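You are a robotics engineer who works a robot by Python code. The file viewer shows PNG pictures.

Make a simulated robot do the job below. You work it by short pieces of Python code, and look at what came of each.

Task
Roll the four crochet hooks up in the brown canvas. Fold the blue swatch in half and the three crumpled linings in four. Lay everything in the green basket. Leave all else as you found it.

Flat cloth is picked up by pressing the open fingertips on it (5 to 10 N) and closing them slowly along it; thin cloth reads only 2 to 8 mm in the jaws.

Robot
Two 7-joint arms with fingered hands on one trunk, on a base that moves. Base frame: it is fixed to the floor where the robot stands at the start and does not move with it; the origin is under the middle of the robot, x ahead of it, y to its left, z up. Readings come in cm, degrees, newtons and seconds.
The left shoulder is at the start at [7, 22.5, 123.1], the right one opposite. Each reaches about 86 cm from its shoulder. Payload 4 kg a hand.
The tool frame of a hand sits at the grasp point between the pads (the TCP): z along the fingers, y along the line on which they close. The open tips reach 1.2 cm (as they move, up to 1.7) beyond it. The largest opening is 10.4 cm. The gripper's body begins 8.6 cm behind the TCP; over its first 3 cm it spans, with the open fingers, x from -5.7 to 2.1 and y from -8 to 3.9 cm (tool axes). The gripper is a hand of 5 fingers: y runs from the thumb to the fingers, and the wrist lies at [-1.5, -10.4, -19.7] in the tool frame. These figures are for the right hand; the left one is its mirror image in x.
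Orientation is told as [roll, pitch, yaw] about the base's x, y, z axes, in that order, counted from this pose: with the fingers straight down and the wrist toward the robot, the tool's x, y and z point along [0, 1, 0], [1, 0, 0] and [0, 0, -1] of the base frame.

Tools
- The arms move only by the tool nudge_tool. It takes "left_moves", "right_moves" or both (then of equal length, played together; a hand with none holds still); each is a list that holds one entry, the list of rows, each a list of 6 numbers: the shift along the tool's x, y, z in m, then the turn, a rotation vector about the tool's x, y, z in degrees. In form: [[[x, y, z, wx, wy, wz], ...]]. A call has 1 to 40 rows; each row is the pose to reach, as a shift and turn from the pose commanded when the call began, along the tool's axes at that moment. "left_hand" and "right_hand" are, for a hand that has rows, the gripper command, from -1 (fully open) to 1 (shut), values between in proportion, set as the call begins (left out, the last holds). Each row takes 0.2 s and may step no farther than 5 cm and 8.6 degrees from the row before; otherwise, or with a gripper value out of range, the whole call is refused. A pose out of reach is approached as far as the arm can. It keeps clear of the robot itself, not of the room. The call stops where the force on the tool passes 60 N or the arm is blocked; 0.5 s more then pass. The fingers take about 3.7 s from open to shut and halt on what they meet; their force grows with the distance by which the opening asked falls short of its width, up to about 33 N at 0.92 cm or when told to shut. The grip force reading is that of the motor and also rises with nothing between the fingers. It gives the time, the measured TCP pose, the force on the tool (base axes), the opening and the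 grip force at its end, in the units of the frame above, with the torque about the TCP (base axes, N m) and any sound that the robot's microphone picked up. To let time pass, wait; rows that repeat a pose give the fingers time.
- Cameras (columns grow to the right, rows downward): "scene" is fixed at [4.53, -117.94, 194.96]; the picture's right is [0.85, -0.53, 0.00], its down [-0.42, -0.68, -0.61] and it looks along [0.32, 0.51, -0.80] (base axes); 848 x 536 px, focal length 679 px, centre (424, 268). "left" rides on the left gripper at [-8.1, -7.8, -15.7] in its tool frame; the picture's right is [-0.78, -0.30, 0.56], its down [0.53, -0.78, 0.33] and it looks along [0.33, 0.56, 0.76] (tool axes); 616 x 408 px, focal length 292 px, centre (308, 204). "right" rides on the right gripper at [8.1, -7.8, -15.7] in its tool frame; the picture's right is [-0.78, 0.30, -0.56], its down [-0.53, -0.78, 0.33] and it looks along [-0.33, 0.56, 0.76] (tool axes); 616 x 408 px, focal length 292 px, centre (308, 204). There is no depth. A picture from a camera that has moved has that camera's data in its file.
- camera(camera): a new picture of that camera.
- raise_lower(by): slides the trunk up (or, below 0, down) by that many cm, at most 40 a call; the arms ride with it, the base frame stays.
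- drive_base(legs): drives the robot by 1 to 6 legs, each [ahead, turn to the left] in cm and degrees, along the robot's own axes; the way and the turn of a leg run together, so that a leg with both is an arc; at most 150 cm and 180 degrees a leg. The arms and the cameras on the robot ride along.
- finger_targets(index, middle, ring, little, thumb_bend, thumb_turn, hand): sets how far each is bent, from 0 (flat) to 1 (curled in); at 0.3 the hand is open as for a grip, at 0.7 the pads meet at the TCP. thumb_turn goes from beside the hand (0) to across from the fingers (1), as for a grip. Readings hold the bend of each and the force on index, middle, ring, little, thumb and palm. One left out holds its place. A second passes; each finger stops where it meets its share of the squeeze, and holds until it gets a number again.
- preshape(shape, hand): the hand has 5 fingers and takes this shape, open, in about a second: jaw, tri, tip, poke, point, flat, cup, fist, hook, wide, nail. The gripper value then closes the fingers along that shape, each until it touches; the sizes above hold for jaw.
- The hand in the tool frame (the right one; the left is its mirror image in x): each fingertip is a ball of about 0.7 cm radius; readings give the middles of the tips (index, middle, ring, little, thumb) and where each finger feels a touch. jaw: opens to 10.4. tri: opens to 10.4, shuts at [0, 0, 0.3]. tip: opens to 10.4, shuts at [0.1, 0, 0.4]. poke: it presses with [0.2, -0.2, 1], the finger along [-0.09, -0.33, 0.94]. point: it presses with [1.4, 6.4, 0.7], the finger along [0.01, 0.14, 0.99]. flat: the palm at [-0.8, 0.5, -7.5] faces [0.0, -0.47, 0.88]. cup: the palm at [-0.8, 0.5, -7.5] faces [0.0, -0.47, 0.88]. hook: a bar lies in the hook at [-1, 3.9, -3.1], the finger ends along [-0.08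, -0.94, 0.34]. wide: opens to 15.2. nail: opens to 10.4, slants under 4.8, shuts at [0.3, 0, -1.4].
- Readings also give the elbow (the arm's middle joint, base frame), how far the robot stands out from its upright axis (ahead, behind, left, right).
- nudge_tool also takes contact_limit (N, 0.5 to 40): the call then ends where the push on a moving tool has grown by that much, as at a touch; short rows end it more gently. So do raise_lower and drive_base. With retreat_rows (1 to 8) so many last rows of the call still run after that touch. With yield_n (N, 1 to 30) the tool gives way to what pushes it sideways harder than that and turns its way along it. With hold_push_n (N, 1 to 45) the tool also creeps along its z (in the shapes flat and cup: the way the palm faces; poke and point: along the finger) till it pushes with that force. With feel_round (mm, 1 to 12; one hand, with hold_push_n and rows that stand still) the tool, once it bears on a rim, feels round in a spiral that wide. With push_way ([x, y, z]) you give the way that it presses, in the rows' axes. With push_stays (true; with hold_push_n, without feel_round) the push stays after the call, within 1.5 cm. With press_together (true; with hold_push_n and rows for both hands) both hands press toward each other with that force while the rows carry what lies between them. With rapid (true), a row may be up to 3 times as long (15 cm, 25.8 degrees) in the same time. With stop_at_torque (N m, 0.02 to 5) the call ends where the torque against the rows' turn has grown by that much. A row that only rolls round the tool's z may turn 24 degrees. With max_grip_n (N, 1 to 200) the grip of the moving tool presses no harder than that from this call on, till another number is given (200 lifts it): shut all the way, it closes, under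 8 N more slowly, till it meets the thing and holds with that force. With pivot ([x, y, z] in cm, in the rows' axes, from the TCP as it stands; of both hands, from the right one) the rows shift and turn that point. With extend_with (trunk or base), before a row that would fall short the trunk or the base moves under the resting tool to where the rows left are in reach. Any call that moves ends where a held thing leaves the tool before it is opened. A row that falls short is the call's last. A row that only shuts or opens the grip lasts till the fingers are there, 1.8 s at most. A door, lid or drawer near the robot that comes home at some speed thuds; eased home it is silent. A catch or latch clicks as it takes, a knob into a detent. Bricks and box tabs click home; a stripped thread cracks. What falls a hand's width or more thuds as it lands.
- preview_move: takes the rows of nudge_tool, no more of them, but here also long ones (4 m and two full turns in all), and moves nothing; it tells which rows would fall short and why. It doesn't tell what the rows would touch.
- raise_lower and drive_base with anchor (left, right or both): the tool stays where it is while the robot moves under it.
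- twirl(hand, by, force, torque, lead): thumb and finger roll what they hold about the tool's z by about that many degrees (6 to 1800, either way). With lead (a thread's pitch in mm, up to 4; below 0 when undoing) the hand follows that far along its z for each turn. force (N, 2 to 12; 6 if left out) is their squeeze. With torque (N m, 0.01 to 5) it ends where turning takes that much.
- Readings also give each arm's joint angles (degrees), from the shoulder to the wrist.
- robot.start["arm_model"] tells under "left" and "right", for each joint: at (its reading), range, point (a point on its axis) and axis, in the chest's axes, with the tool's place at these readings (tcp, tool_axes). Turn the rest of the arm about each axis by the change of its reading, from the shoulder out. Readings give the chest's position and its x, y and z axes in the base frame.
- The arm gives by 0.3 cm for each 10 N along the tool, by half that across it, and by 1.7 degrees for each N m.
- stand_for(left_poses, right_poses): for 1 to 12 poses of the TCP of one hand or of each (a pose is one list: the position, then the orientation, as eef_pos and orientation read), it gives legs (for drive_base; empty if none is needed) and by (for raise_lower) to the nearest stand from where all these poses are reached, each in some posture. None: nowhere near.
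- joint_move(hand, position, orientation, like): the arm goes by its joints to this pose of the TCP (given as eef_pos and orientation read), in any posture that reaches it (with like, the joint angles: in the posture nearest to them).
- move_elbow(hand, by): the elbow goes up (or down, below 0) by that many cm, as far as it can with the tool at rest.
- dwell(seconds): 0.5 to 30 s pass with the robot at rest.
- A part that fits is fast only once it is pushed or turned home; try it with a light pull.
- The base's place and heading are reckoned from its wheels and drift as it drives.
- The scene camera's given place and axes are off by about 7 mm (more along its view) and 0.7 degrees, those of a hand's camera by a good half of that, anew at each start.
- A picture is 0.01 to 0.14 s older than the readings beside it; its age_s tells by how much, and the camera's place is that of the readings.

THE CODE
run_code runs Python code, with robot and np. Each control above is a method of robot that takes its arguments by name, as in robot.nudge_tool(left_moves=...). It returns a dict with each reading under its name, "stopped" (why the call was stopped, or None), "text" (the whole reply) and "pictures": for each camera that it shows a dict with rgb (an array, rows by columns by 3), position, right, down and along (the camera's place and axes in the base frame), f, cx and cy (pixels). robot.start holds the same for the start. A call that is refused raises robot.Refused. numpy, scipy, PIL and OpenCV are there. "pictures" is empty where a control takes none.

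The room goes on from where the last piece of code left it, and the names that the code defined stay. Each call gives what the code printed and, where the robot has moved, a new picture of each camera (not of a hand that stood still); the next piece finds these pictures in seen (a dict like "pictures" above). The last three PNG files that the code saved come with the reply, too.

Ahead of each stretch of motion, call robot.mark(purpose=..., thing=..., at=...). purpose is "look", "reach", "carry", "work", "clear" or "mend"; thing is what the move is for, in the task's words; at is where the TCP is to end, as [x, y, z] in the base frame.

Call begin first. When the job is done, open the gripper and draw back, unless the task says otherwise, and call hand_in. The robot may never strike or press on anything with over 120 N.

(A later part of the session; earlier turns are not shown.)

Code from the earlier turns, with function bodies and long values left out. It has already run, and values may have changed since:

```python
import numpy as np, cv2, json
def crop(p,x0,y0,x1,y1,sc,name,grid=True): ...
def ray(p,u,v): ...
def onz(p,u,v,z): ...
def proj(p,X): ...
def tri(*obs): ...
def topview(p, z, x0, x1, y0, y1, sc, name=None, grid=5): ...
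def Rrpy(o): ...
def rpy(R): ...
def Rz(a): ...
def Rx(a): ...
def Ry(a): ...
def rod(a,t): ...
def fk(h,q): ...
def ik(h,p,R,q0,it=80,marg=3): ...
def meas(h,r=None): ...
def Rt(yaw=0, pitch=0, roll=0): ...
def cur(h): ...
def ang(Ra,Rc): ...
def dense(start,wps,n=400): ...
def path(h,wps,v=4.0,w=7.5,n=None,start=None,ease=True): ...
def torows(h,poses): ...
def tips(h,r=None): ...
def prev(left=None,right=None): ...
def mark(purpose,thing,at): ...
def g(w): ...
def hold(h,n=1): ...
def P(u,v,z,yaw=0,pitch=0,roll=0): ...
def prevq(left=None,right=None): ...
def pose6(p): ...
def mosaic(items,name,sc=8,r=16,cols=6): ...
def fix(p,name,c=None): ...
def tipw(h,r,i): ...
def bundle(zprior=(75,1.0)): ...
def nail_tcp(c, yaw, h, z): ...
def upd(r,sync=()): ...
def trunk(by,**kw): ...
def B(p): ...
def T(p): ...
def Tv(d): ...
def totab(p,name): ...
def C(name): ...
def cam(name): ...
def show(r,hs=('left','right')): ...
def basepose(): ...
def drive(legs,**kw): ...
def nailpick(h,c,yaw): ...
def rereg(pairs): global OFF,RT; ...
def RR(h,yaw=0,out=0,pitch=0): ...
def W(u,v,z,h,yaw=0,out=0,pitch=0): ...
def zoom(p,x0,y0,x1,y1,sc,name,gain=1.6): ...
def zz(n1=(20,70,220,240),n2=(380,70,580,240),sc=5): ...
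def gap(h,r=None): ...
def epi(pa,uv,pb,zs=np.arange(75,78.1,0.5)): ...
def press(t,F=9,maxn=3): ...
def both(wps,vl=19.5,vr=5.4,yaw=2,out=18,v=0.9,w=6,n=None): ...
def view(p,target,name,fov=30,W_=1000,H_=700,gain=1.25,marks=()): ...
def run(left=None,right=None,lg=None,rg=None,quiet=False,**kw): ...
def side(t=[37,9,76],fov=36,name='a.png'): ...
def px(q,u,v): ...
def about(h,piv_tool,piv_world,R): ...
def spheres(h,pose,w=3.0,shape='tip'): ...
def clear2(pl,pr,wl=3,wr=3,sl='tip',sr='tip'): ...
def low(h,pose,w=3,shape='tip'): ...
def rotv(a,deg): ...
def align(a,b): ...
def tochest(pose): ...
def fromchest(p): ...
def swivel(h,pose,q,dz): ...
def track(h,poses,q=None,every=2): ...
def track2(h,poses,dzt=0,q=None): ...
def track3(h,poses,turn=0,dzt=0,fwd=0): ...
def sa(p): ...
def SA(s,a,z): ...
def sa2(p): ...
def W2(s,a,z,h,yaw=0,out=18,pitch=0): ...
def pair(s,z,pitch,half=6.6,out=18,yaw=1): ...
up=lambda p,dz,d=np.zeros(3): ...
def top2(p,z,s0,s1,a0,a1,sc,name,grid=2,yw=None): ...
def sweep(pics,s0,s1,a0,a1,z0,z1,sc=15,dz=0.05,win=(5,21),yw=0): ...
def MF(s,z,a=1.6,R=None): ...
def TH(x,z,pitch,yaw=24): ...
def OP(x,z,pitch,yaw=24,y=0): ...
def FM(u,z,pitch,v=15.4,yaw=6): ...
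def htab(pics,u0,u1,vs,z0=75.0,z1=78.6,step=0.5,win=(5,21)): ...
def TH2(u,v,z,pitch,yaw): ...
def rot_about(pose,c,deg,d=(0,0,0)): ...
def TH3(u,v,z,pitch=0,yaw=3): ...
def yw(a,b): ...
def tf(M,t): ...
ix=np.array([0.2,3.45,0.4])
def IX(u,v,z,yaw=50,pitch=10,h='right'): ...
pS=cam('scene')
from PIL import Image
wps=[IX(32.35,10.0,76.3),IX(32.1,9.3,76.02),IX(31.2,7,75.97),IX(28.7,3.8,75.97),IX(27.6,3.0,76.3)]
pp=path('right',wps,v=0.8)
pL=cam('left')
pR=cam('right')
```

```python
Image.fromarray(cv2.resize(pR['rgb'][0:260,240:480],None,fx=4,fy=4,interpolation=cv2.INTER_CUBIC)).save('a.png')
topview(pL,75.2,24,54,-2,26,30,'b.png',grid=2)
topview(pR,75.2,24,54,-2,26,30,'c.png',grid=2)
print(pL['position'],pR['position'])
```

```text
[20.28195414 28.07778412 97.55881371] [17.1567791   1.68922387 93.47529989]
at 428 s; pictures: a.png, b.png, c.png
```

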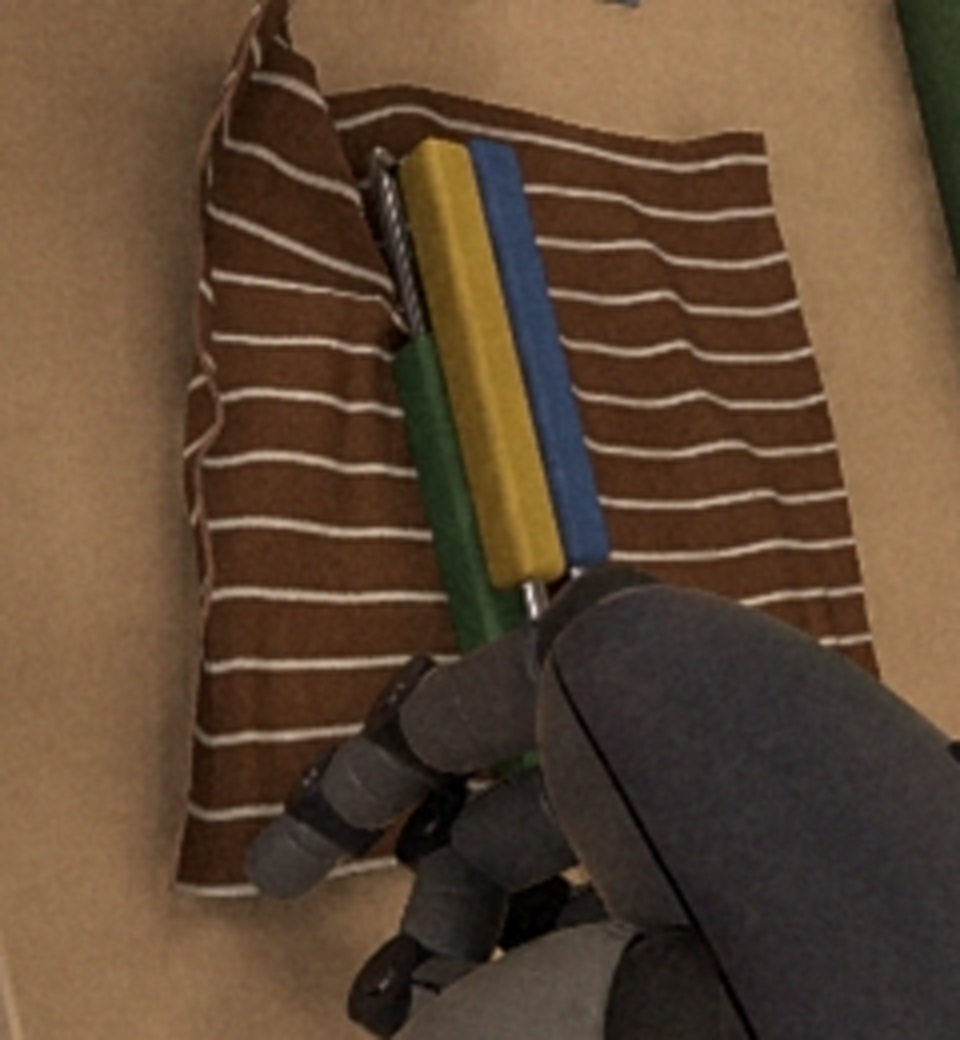

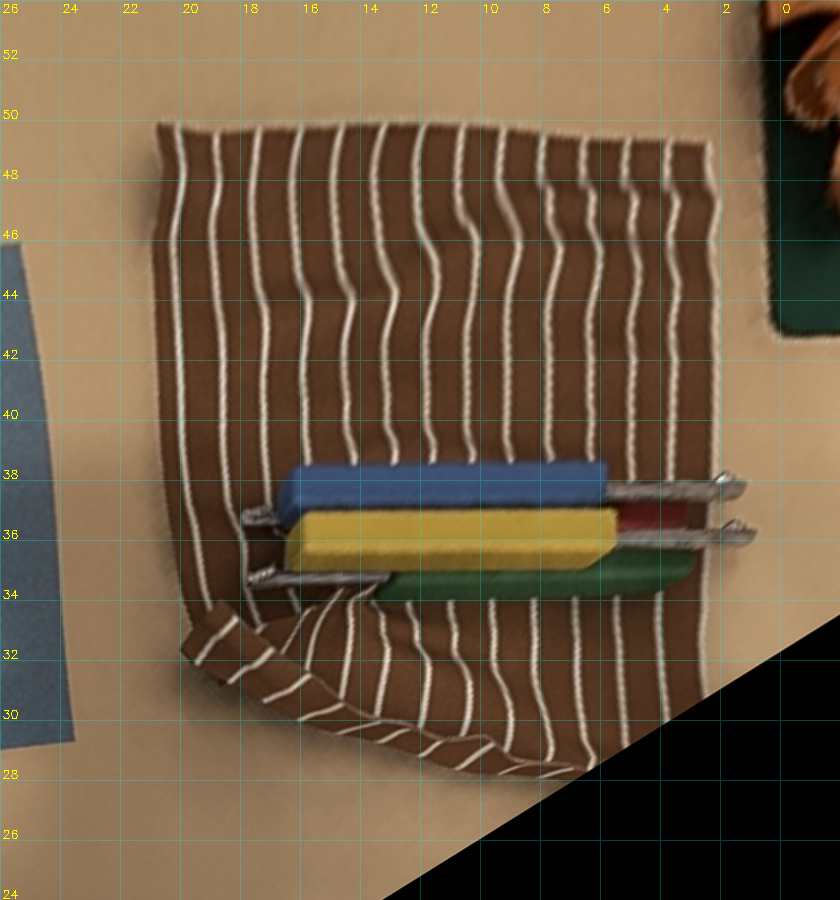

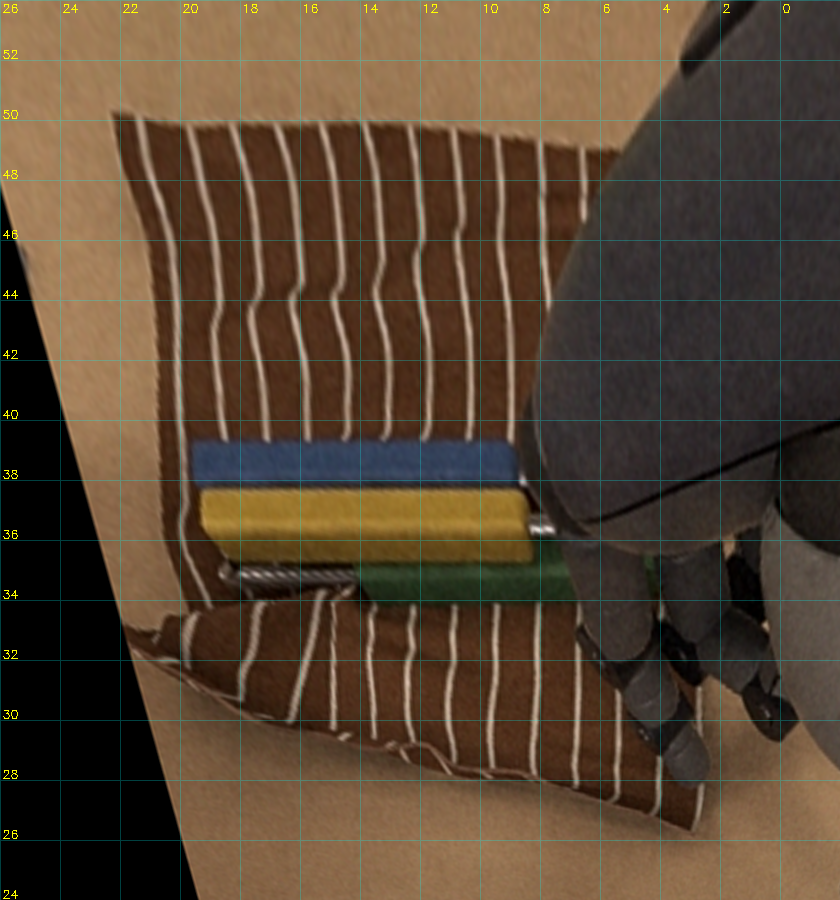

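```python
aL=W(30.8,18.7,81.0,'left',12,18,0); aR=W(27.2,5.1,79.3,'right',-3,18,0)
pl=path('left',[(aL[0]+[0,3,1.0],aL[1]),aL],v=1.5,w=7); pr=path('right',[(np.array([26,2,79.5]),RR('right',25,8,5)),aR],v=1.5,w=7)
n=max(len(pl),len(pr));pl=path('left',[(aL[0]+[0,3,1.0],aL[1]),aL],n=n);pr=path('right',[(np.array([26,2,79.5]),RR('right',25,8,5)),aR],n=n)
print(n,[clear2(a,b,3.4,3.4)[0] for a,b in zip(pl,pr)])
track('left',pl,every=4);track('right',pr,every=4)
for u,z,p in [(33.5,80.3,15),(37.6,78.5,40),(39.8,77.5,0)]:
    a=W(u,18.6,z,'left',1,18,p);b=W(u,5.2,z,'right',1,18,p);print(clear2(a,b,2,2),low('left',a,2),low('right',b,2))
```

```text
11 [20.5, 19.3, 17.6, 15.8, 14.1, 12.3, 10.4, 8.3, 6.0, 4.4, 3.7]
0 [ 43  70 -88 130   2 -38  83] err 0.0 elb(chest) [16. 53. -9.] wr [ 28.  27. -22.]
4 [ 45  63 -88 131  11 -46  82] err 0.0 elb(chest) [ 19.  51. -12.] wr [ 29.  23. -21.]
8 [ 46  53 -88 128  15 -54  84] err 0.0 elb(chest) [ 22.  48. -15.] wr [ 30.  18. -21.]
10 [ 45  50 -88 127  14 -55  85] err 0.0 elb(chest) [ 23.  47. -16.] wr [ 30.  17. -22.]
0 [  54   51 -101  128   27  -55   47] err 0.0 elb(chest) [ 25. -47. -13.] wr [ 29. -17. -22.]
4 [ 45  53 -93 132  17 -59  71] err 0.0 elb(chest) [ 22. -48. -15.] wr [ 27. -18. -21.]
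8 [ 33  47 -87 132  -1 -72  97] err 0.0 elb(chest) [ 20. -45. -20.] wr [ 24. -14. -23.]
10 [ 31  44 -86 132  -5 -76 102] err 0.0 elb(chest) [ 20. -44. -22.] wr [ 23. -13. -23.]
(1.7, [30.0, 16.0, 101.0]) 78.75 78.75
(1.7, [43.0, 16.0, 98.0]) 76.35 76.35
(1.7, [31.0, 16.0, 96.0]) 76.27 76.27
at 428 s; pictures: none, as the robot has not moved
```

```python
mark('reach','brown canvas: near edge',aR[0])
r=run(left=pl,right=pr,lg=g(2.6),rg=g(3.0))
pL2=cam('left');pR2=cam('right')
qL=view(pL2,(31,15,76),'a.png',fov=60,marks=[(30.8,18.7,77.5),(27.2,5.1,75.5)])
qR=view(pR2,(30,9,76),'b.png',fov=60,marks=[(30.8,18.7,77.5),(27.2,5.1,75.5)])
print(tips('left')[[0,4]].round(2),tips('right')[[0,4]].round(2),pL2['position'],pR2['position'])
```

```text
t 430.5 stopped: None chest z 120.97
  left uvz [30.76 18.67 81.05] rpy [-17.7  -0.4 -11.9] F [-0.7  1.   0. ] w 2.33 gf 0.1 ff [0.1, 0.0, 0.1, 0.0, 0.0, 0.0]
    idx [32.76 18.13 80.63] thb [28.7  18.99 80.7 ] mid [30.8 21.  85.3] q [44, 50, -88, 128, 13, -56, 85] elb [ 14.  58. 105.]
  right uvz [27.25  5.07 79.33] rpy [18.   0.1 -3.2] F [ 0.8 -1.   0.2] w 3.1 gf 0.1 ff [0.1, 0.1, 0.0, 0.0, 0.1, 0.1]
    idx [29.47  5.05 78.93] thb [24.89  5.4  79.06] mid [26.6  2.7 83.5] q [30, 44, -85, 132, -5, -76, 102] elb [ 14. -33.  99.]
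  | stops so far: 1
[[32.76 18.13 80.63]
 [28.7  18.99 80.7 ]] [[29.47  5.05 78.93]
 [24.89  5.4  79.06]] [22.44972236 17.43576006 98.03867344] [20.31000929  7.77731621 96.00904832]
at 430 s; pictures: scene, right, left, a.png, b.png
```

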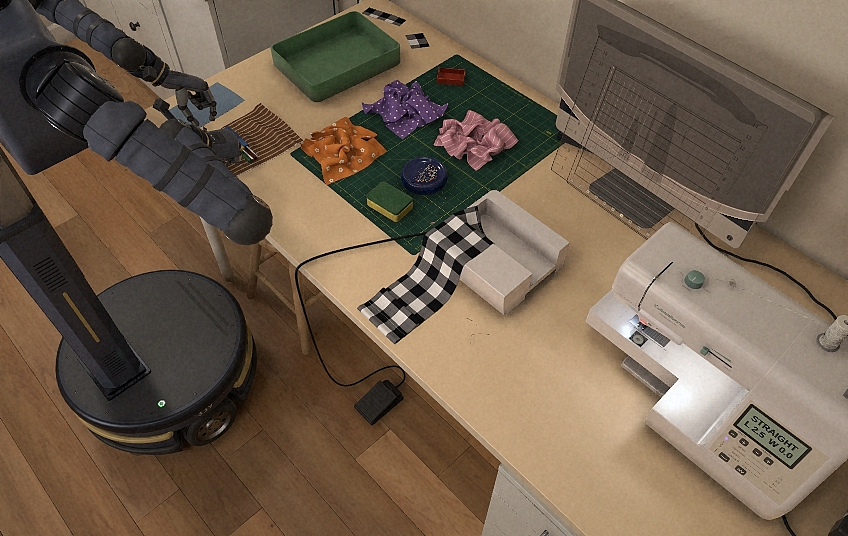

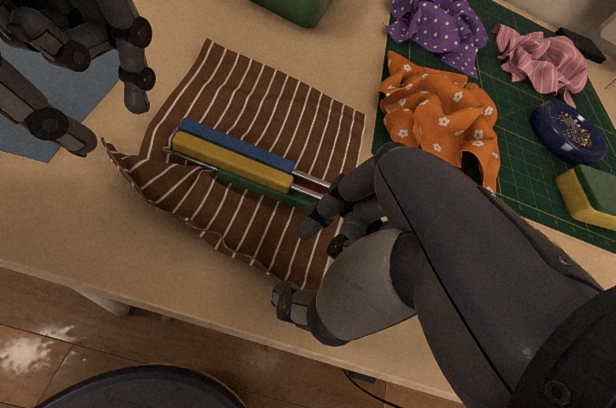

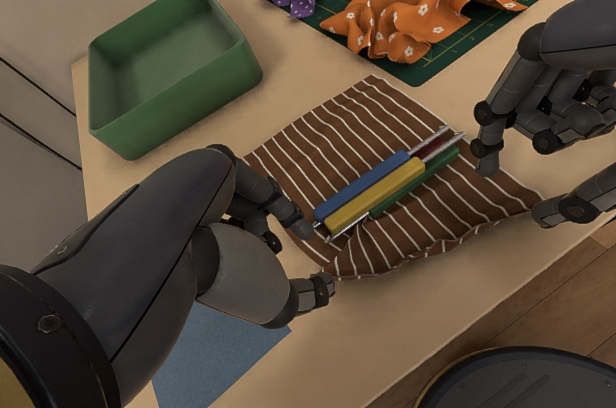

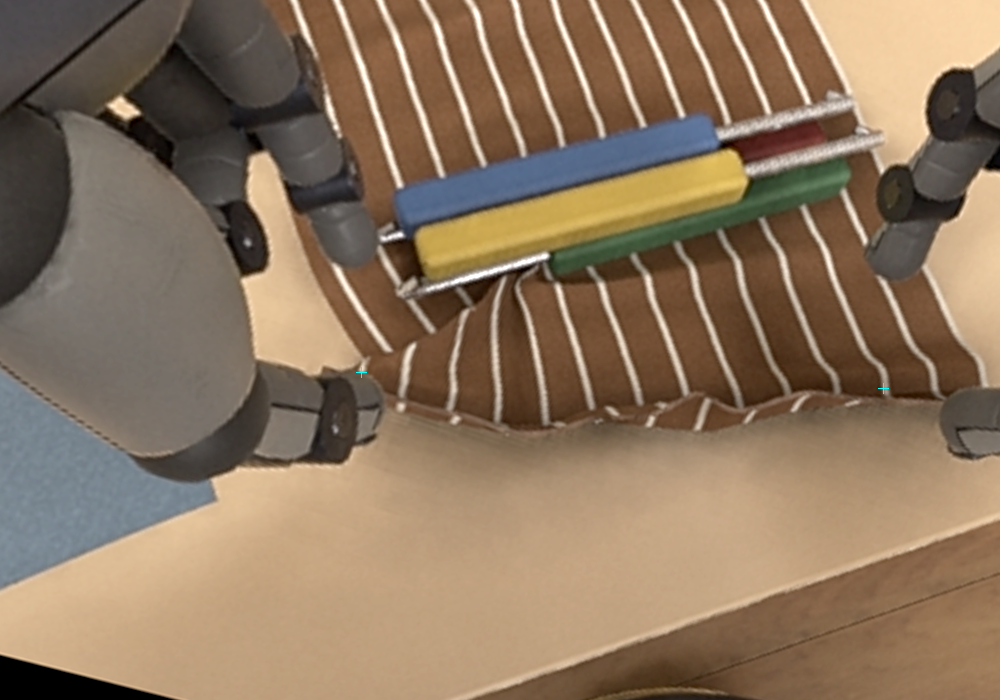

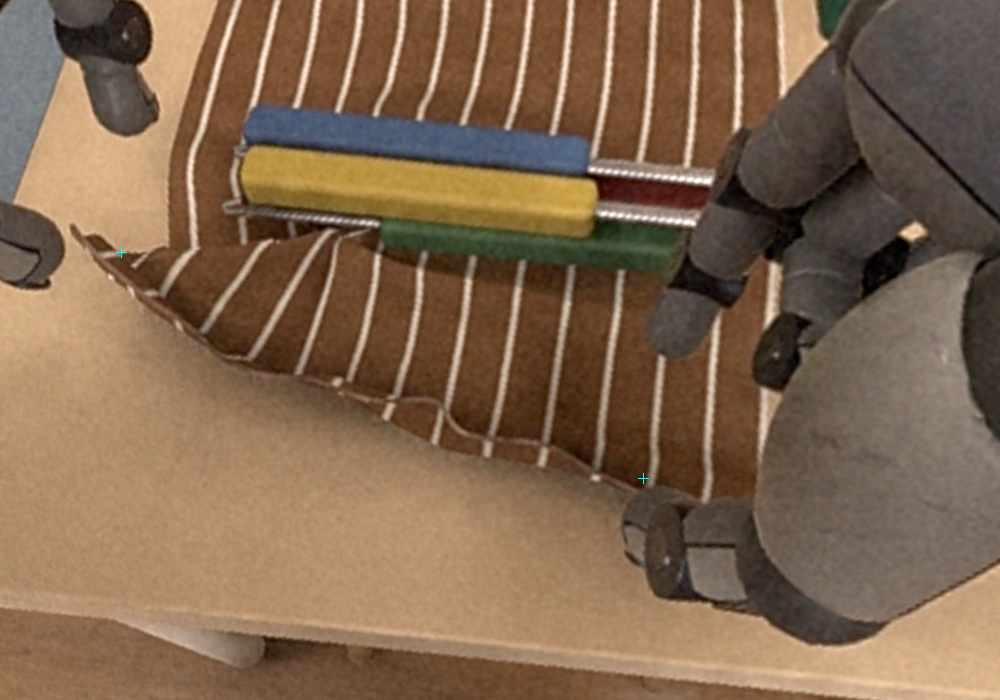

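```python
qL0=view(pL,(32,11,76),None,fov=50);qR0=view(pR,(32,11,76),None,fov=70)
print('left corner',tri((qL0,262,520),(qR,72,224),(qR0,298,250)))
print('left corner',tri((qL0,262,520),(qR,72,224)))
print('s2 top',tri((qL0,356,505),(qL,400,402)))
print('s2 base',tri((qL0,352,566),(qL,402,410),(qR,162,295)))
print('s3 base',tri((qL0,403,546),(qL,452,420),(qR,203,333)))
print('s8 top',tri((qL0,613,380),(qL,706,398),(qR,446,415)))
print('s10 top',tri((qL0,688,325),(qL,803,395),(qR,546,446)))
print('s11 edge',tri((qL,851,401),(qR,596,478)))
print('s12 edge',tri((qL,888,398),(qR,653,487)), 's13',tri((qL,937,398),(qR,706,502)))
print('yellow top rear left',tri((qL,420,245),(qR,243,165)),'yellow top rear right',tri((qL,745,170),(qR,597,200)))
print('blue top front left',tri((qL,398,188),(qR,252,107)),'blue front right',tri((qL,708,115),(qR,588,138)))
```

```text
left corner (array([31.78, 19.9 , 77.52]), [0.71, 0.45, 0.51])
left corner (array([31.64, 19.97, 78.14]), [0.48, 0.48])
s2 top (array([30.27, 18.15, 77.82]), [0.63, 0.63])
s2 base (array([30.73, 18.3 , 75.42]), [0.46, 0.54, 0.1])
s3 base (array([30.1 , 17.04, 75.1 ]), [0.56, 0.47, 0.17])
s8 top (array([28.39, 10.11, 75.88]), [0.47, 0.22, 0.27])
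s10 top (array([27.62,  7.61, 76.36]), [0.37, 0.19, 0.19])
s11 edge (array([27.01,  6.26, 75.78]), [0.04, 0.04])
s12 edge (array([27.07,  4.81, 75.06]), [0.08, 0.08]) s13 (array([26.73,  3.55, 75.22]), [0.15, 0.15])
yellow top rear left (array([33.95, 16.41, 77.4 ]), [0.03, 0.03]) yellow top rear right (array([33.94,  6.97, 77.32]), [0.08, 0.08])
blue top front left (array([35.74, 16.57, 77.61]), [0.02, 0.02]) blue front right (array([35.88,  7.36, 77.43]), [0.05, 0.05])
at 430 s; pictures: none, as the robot has not moved
```

```python
for o in(22,24,26):
  for u,z,p in [(33.5,80.3,15),(37.2,78.5,40),(39.8,77.5,0)]:
    a=W(u,18.5,z,'left',1,o,p);b=W(u,7.3,z,'right',1,o,p);print(o,clear2(a,b,2,2),low('left',a,2),low('right',b,2))
  print(clear2(W(30.6,18.5,77.2,'left',12,o,0),W(27.4,7.3,76.3,'right',-3,o,0)))
print(tri((qL,803,395),(qR,546,446)),tri((qL,796,411),(qR,542,465)),tri((qL,756,404),(qR,490,438)),tri((qL,747,417),(qR,486,456)),tri((qL,708,398),(qR,446,415)),tri((qL,697,429),(qR,435,445)))
print(tri((qL,402,410),(qR,162,295)),tri((qL,452,420),(qR,203,333)))
```

```text
22 (2.1, [30.0, 17.0, 101.0]) 78.77 78.77
22 (2.1, [43.0, 17.0, 98.0]) 76.37 76.37
22 (2.1, [31.0, 17.0, 96.0]) 76.28 76.28
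(3.7, [22.0, 19.0, 96.0])
24 (3.5, [30.0, 18.0, 101.0]) 78.78 78.78
24 (3.5, [43.0, 18.0, 98.0]) 76.38 76.38
24 (3.5, [31.0, 18.0, 96.0]) 76.28 76.28
(5.0, [22.0, 19.0, 96.0])
26 (4.8, [30.0, 18.0, 101.0]) 78.79 78.79
26 (4.8, [43.0, 18.0, 98.0]) 76.39 76.39
26 (4.8, [31.0, 18.0, 96.0]) 76.29 76.29
(6.3, [22.0, 20.0, 96.0])
(array([27.5 ,  7.57, 76.1 ]), [0.01, 0.01]) (array([27.29,  7.6 , 75.34]), [0.0, 0.0]) (array([27.55,  8.92, 76.19]), [0.03, 0.03]) (array([27.41,  9.  , 75.37]), [0.08, 0.08]) (array([28.05, 10.08, 76.14]), [0.05, 0.05]) (array([27.57, 10.35, 75.15]), [0.03, 0.03])
(array([30.1 , 17.93, 76.39]), [0.18, 0.18]) (array([29.5 , 16.76, 75.91]), [0.06, 0.06])
at 430 s; pictures: none, as the robot has not moved
```

```python
gL=W(30.45,18.5,77.35,'left',12,23,0); gR=W(27.0,7.5,76.3,'right',-3,23,0)
mark('reach','brown canvas: near edge',gR[0])
pl=path('left',[up(gL,1.5),gL],n=8);pr=path('right',[up(gR,1.6),gR],n=8)
r=run(left=pl,right=pr,rg=g(2.0))
gR2=(gR[0]+[0.95,0,-0.14],gR[1])
r=run(left=[gL]*12,right=[(gR[0]+np.array([0.95*min(1,(i+1)/7),0,-0.14]),gR[1]) for i in range(12)],lg=1,rg=1,max_grip_n=7.9)
print(gap('left'),gap('right'))
pL2=cam('left');pR2=cam('right')
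qL=view(pL2,(31,13,76),'a.png',fov=70)
qR=view(pR2,(30,12,76),'b.png',fov=70)
```

```text
t 432.5 stopped: None chest z 120.99
  left uvz [30.42 18.53 77.34] rpy [-22.7  -0.3 -12. ] F [0.3 1.4 0.6] w 2.33 gf 0.1 ff [0.0, 0.1, 0.0, 0.0, 0.0, 0.0]
    idx [32.4  17.95 76.93] thb [28.35 18.83 77.01] mid [30.6 21.2 81.4] q [39, 51, -88, 122, 8, -45, 88] elb [ 13.  58. 104.]
  right uvz [27.09  7.53 76.36] rpy [22.9  0.  -3.2] F [-0.4 -1.3 -1.4] w 1.96 gf 0.0 ff [0.0, 0.1, 0.1, 0.1, 0.1, 0.0]
    idx [28.82  7.48 76.05] thb [25.38  7.74 76.06] mid [26.4  4.8 80.3] q [27, 41, -86, 125, -10, -69, 107] elb [ 13. -32.  98.]
  | stops so far: 1
t 435.3 stopped: None chest z 120.99
  left uvz [30.41 18.53 77.36] rpy [-22.7  -0.3 -12. ] F [0.2 1.3 0.6] w 0.0 gf 7.9 ff [0.0, 0.0, 0.0, 0.1, 0.1, 0.0]
    idx [31.   18.07 76.91] thb [29.64 18.48 76.93] mid [30.8 21.6 82.3] q [39, 51, -88, 122, 8, -45, 88] elb [ 13.  58. 104.]
  right uvz [27.94  7.51 76.31] rpy [22.9  0.  -3.2] F [ 0.2 -0.5  1.9] w 0.0 gf 7.5 ff [0.0, 0.0, 0.1, 0.1, 2.2, 0.0]
    idx [28.48  7.74 75.95] thb [27.25  7.92 75.97] mid [27.4  4.4 81.3] q [28, 41, -86, 124, -9, -68, 106] elb [ 14. -32.  98.]
  | right_touch: [-, -, -, -, [-0.53, -1.0, 1.21]] | stops so far: 1
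1.42 1.24
at 436 s; pictures: scene, right, left, a.png, b.png
```

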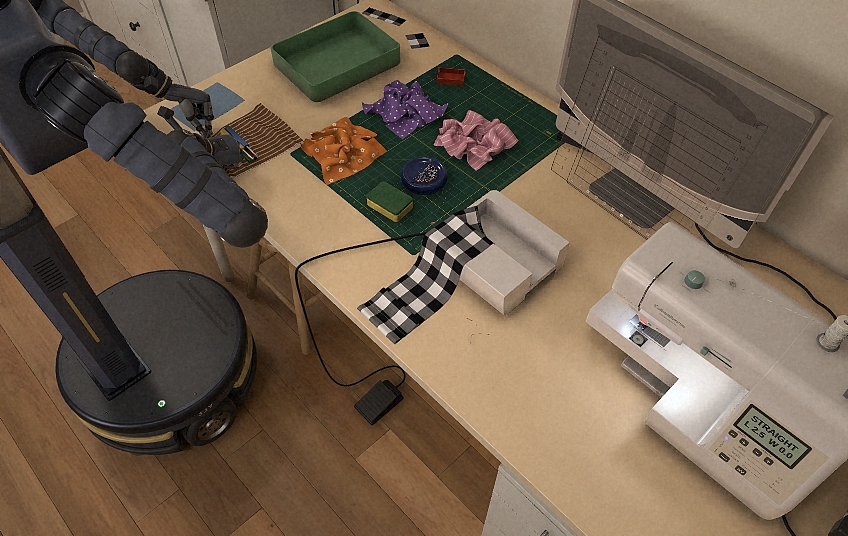

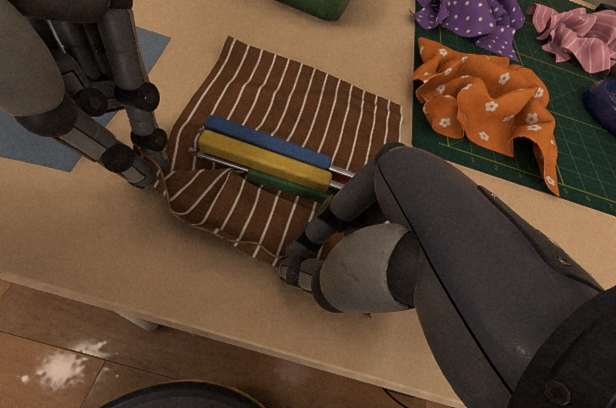

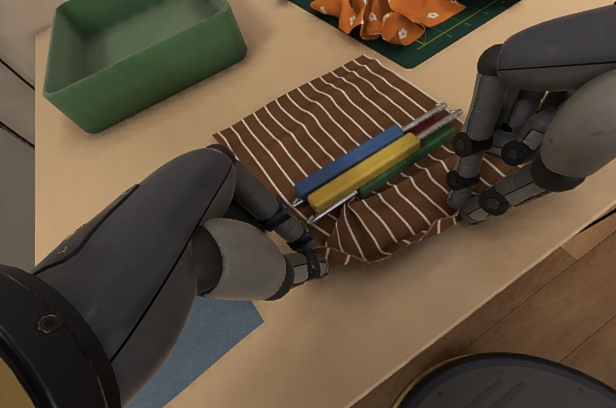

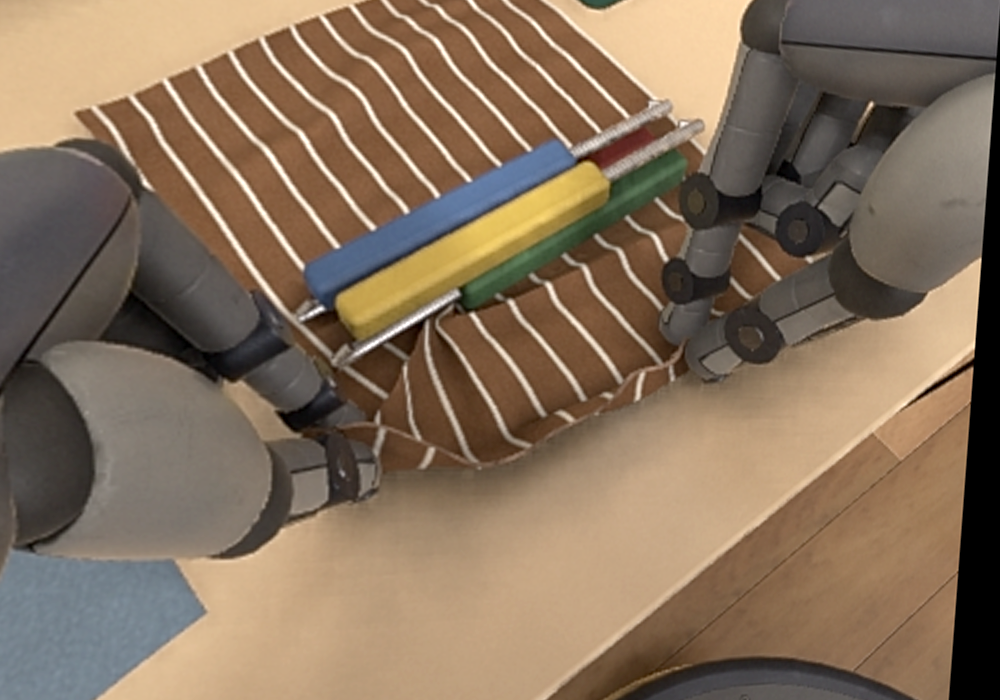

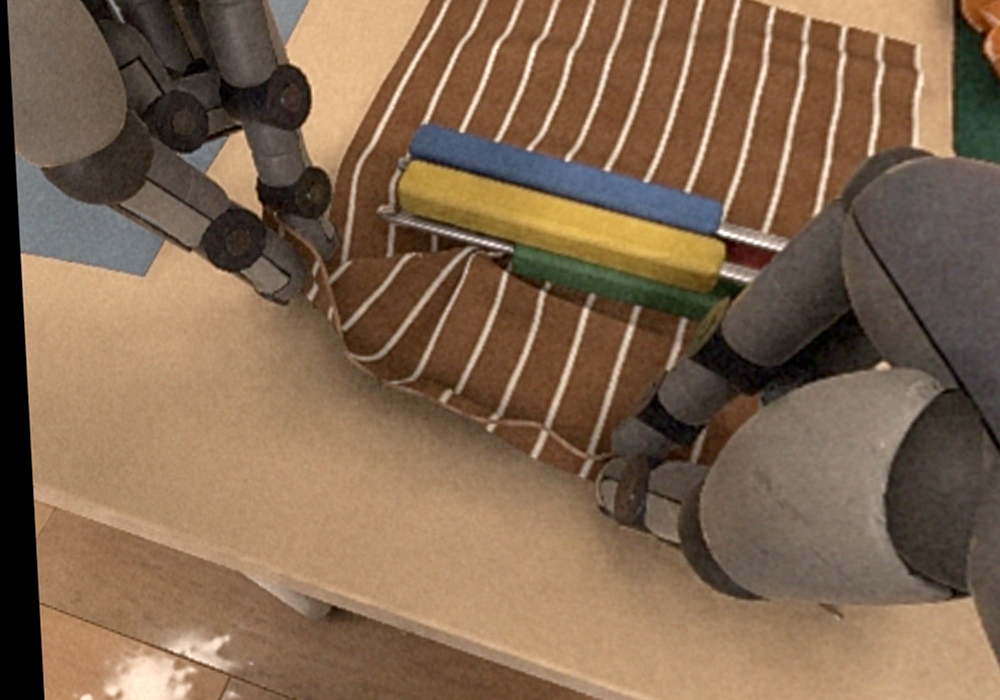

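```python
mL=W(32.2,18.5,79.6,'left',4,23,8); mR=W(30.4,7.5,79.2,'right',0,23,8)
mark('work','brown canvas: near flap over the hooks',mR[0])
pl=hold('left',1)+path('left',[mL],n=8);pr=hold('right',1)+path('right',[W(28.7,7.5,77.8,'right',-2,23,3),mR],n=8)
r=run(left=pl,right=pr,lg=1,rg=1,max_grip_n=12)
print(gap('left'),gap('right'))
pL2=cam('left');pR2=cam('right')
qL=view(pL2,(32,13,77),'a.png',fov=70)
qR=view(pR2,(32,12,77),'b.png',fov=70)
```

```text
t 438.3 stopped: None chest z 120.98
  left uvz [32.21 18.49 79.63] rpy [-23.2   7.7  -3.9] F [ 0.8  1.3 -0.2] w 0.0 gf 11.8 ff [0.0, 0.1, 0.1, 0.0, 0.1, 0.0]
    idx [32.8  18.12 79.1 ] thb [31.41 18.34 79.31] mid [32.9 21.6 84.6] q [45, 48, -86, 122, 22, -54, 90] elb [ 15.  57. 105.]
  right uvz [30.46  7.54 79.25] rpy [22.9  7.9 -0.2] F [-0.6 -1.4 -2.1] w 0.0 gf 5.4 ff [0.0, 0.1, 0.0, 0.1, 0.0, 0.0]
    idx [30.74  7.86 78.98] thb [29.63  7.59 78.98] mid [30.8  4.4 84.2] q [37, 42, -82, 125, 13, -67, 98] elb [ 17. -32. 100.]
  | stops so far: 1
1.42 1.14
at 439 s; pictures: scene, right, left, a.png, b.png
```

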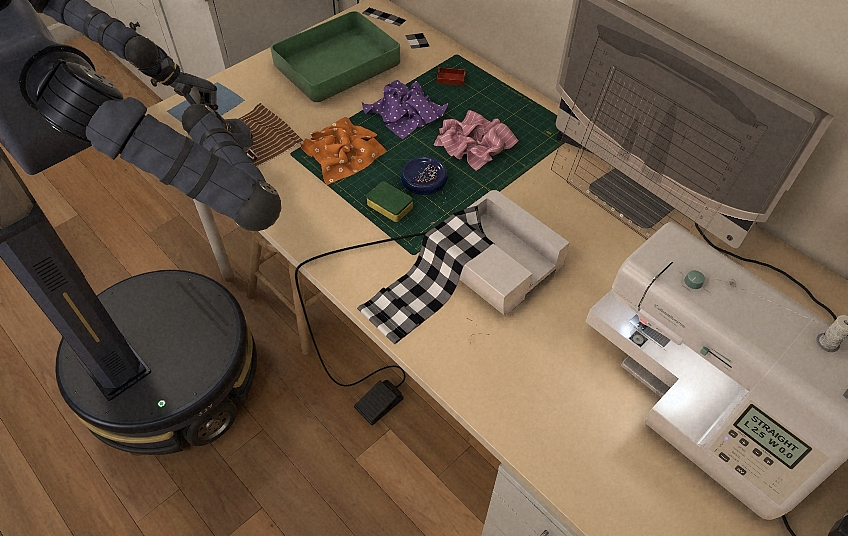

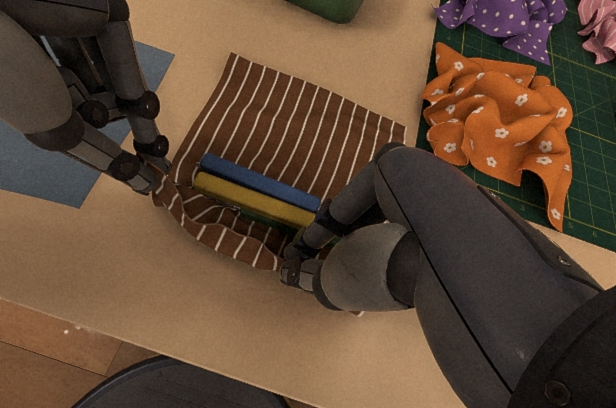

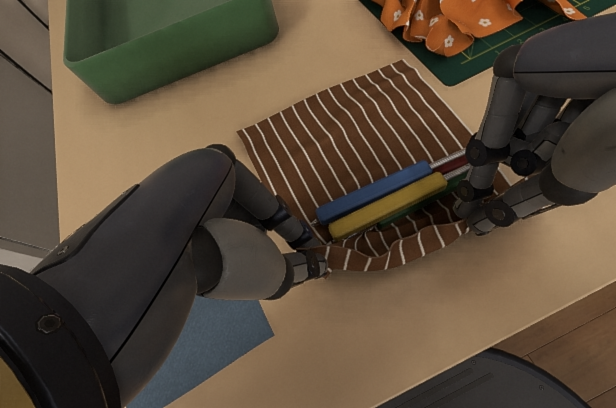

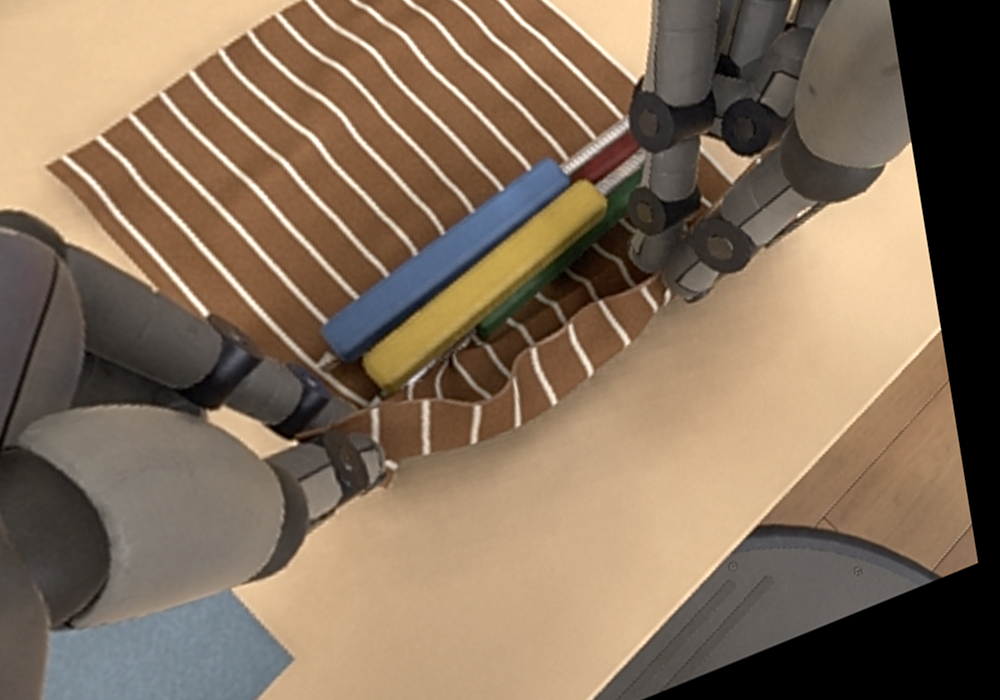

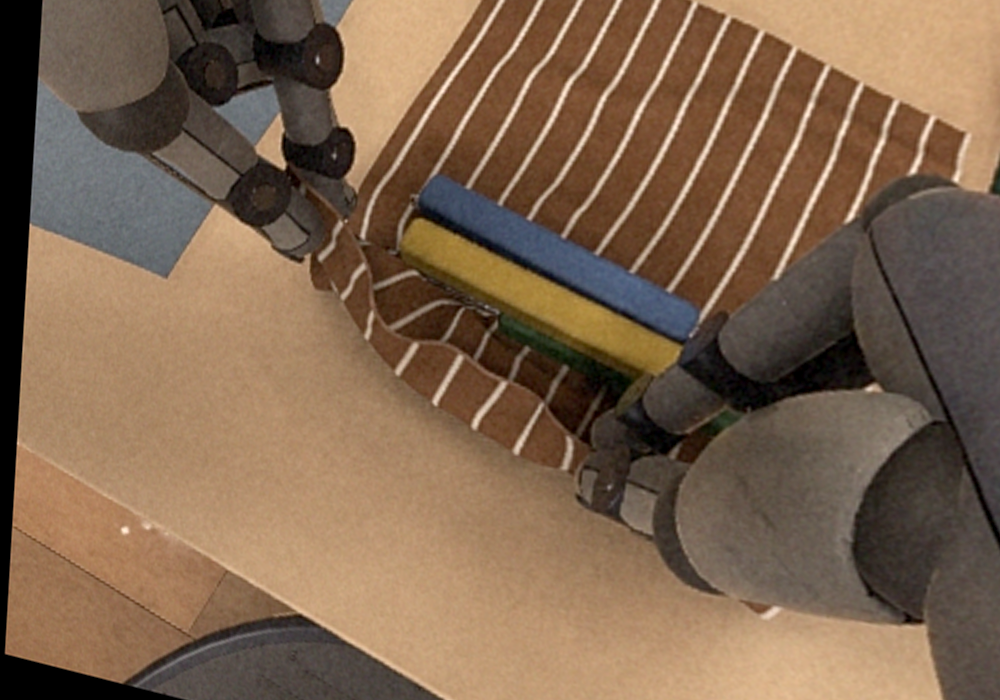

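```python
print('s9 top',tri((qL,644,285),(qR,568,433)),'s8',tri((qL,601,300),(qR,545,402)),'s7',tri((qL,568,324),(qR,506,380)),'s4',tri((qL,476,405),(qR,372,312)))
print('yellow left top',tri((qL,366,366),(qR,405,236)),'blue left',tri((qL,323,328),(qR,432,177)),'blue right',tri((qL,549,160),(qR,698,311)))
topview(pL2,77.4,26,44,0,24,36,'a.png',grid=2);topview(pR2,77.4,26,44,0,24,36,'b.png',grid=2)
zoom(pR2,160,130,360,300,5,'c.png')
```

```text
s9 top (array([30.28,  9.02, 78.93]), [0.0, 0.0]) s8 (array([30.91,  9.98, 78.2 ]), [0.01, 0.01]) s7 (array([30.99, 11.22, 78.12]), [0.02, 0.02]) s4 (array([30.56, 15.03, 79.45]), [0.08, 0.08])
yellow left top (array([34.02, 16.44, 77.12]), [0.21, 0.21]) blue left (array([35.91, 16.69, 77.45]), [0.03, 0.03]) blue right (array([35.91,  7.43, 77.23]), [0.01, 0.01])
at 439 s; pictures: a.png, b.png, c.png
```

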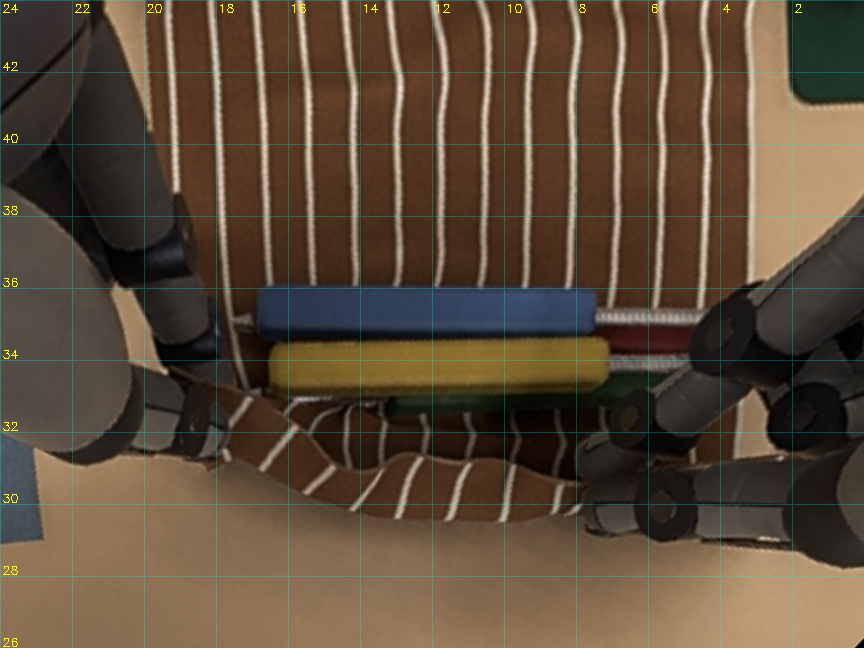

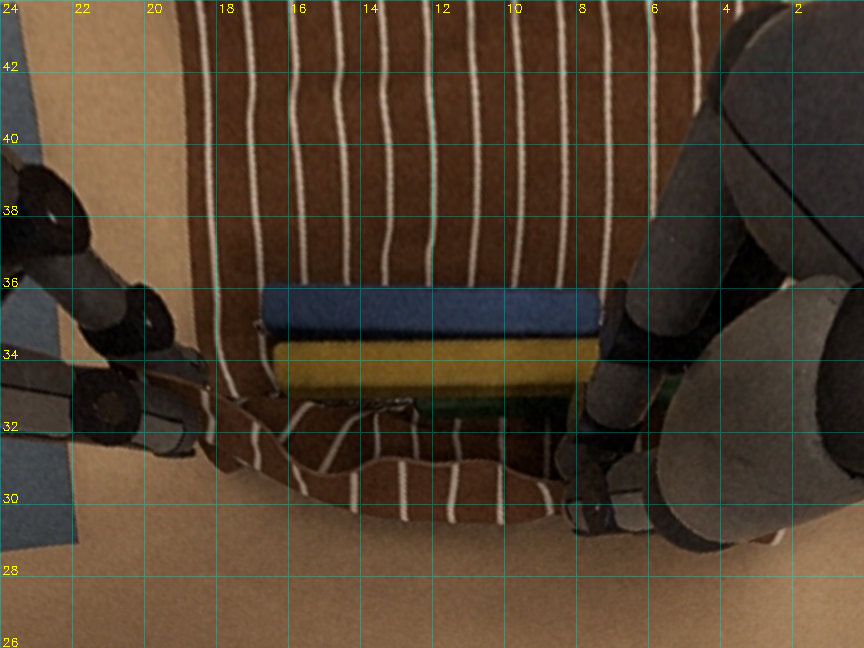

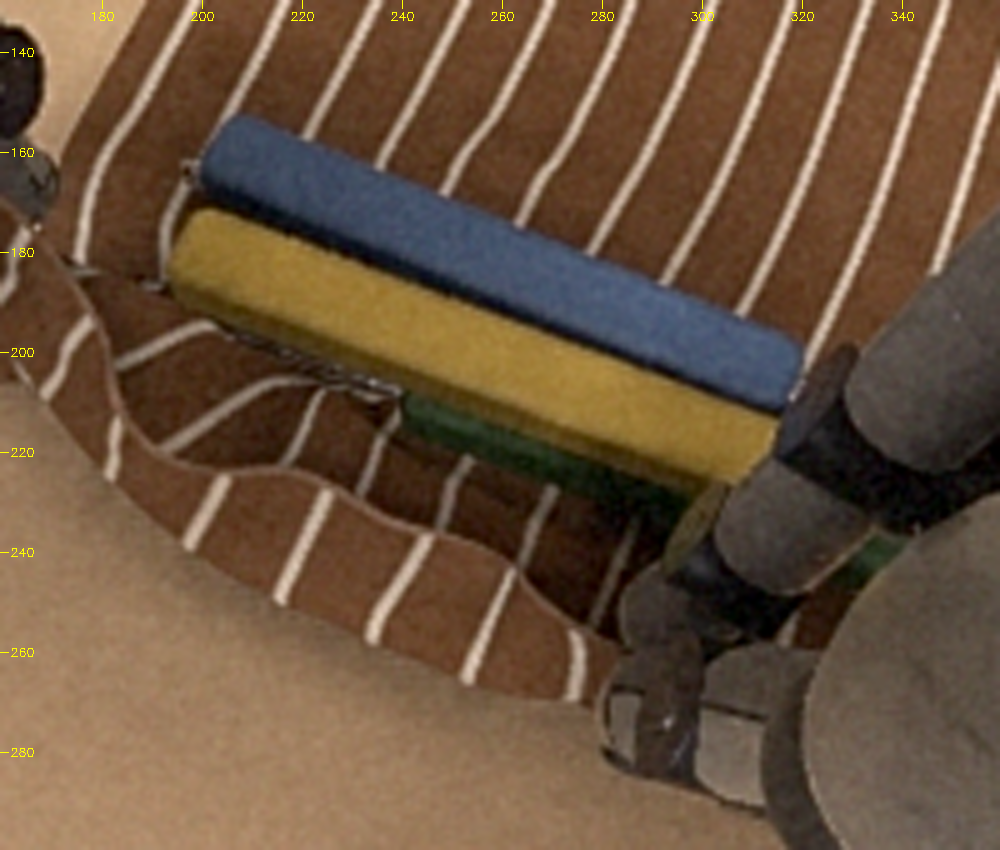

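```python
lw=[W(33.6,18.5,80.5,'left',2,23,16),W(35.7,18.5,80.0,'left',1,23,26),W(37.2,18.5,78.35,'left',1,23,35)]
rw=[W(32.6,7.5,80.7,'right',1,23,16),W(35.4,7.5,80.3,'right',1,23,26),W(37.4,7.5,78.35,'right',1,23,35)]
mark('work','brown canvas: near flap over the hooks',rw[-1][0])
pl=path('left',lw,n=12);pr=path('right',rw,n=12)
print(min(clear2(a,b,0,0)[0] for a,b in zip(pl,pr)))
r=run(left=pl,right=pr)
print(gap('left'),gap('right'))
pL2=cam('left');pR2=cam('right')
qL=view(pL2,(35,12,77),'a.png',fov=70)
qR=view(pR2,(35,12,77),'b.png',fov=70)
```

```text
2.6
t 441.3 stopped: None chest z 120.97
  left uvz [37.19 18.48 78.35] rpy [-23.4  35.   -1.1] F [1.1 0.8 0.8] w 0.0 gf 12.1 ff [0.1, 0.0, 0.1, 0.0, 0.0, 0.0]
    idx [37.48 18.15 77.6 ] thb [36.34 18.3  78.43] mid [40.  21.6 82.6] q [57, 38, -85, 96, 69, -60, 69] elb [ 22.  52. 106.]
  right uvz [37.43  7.5  78.41] rpy [23.4 34.9  1.1] F [ 0.2 -3.6 -0.9] w 0.0 gf 5.1 ff [0.0, 0.0, 0.0, 0.1, 0.1, 0.1]
    idx [37.55  7.83 78.04] thb [36.57  7.54 78.55] mid [40.   4.4 82.7] q [52, 34, -78, 97, 63, -65, 74] elb [ 24. -28. 104.]
  | stops so far: 1
1.42 1.14
at 441 s; pictures: scene, right, left, a.png, b.png
```

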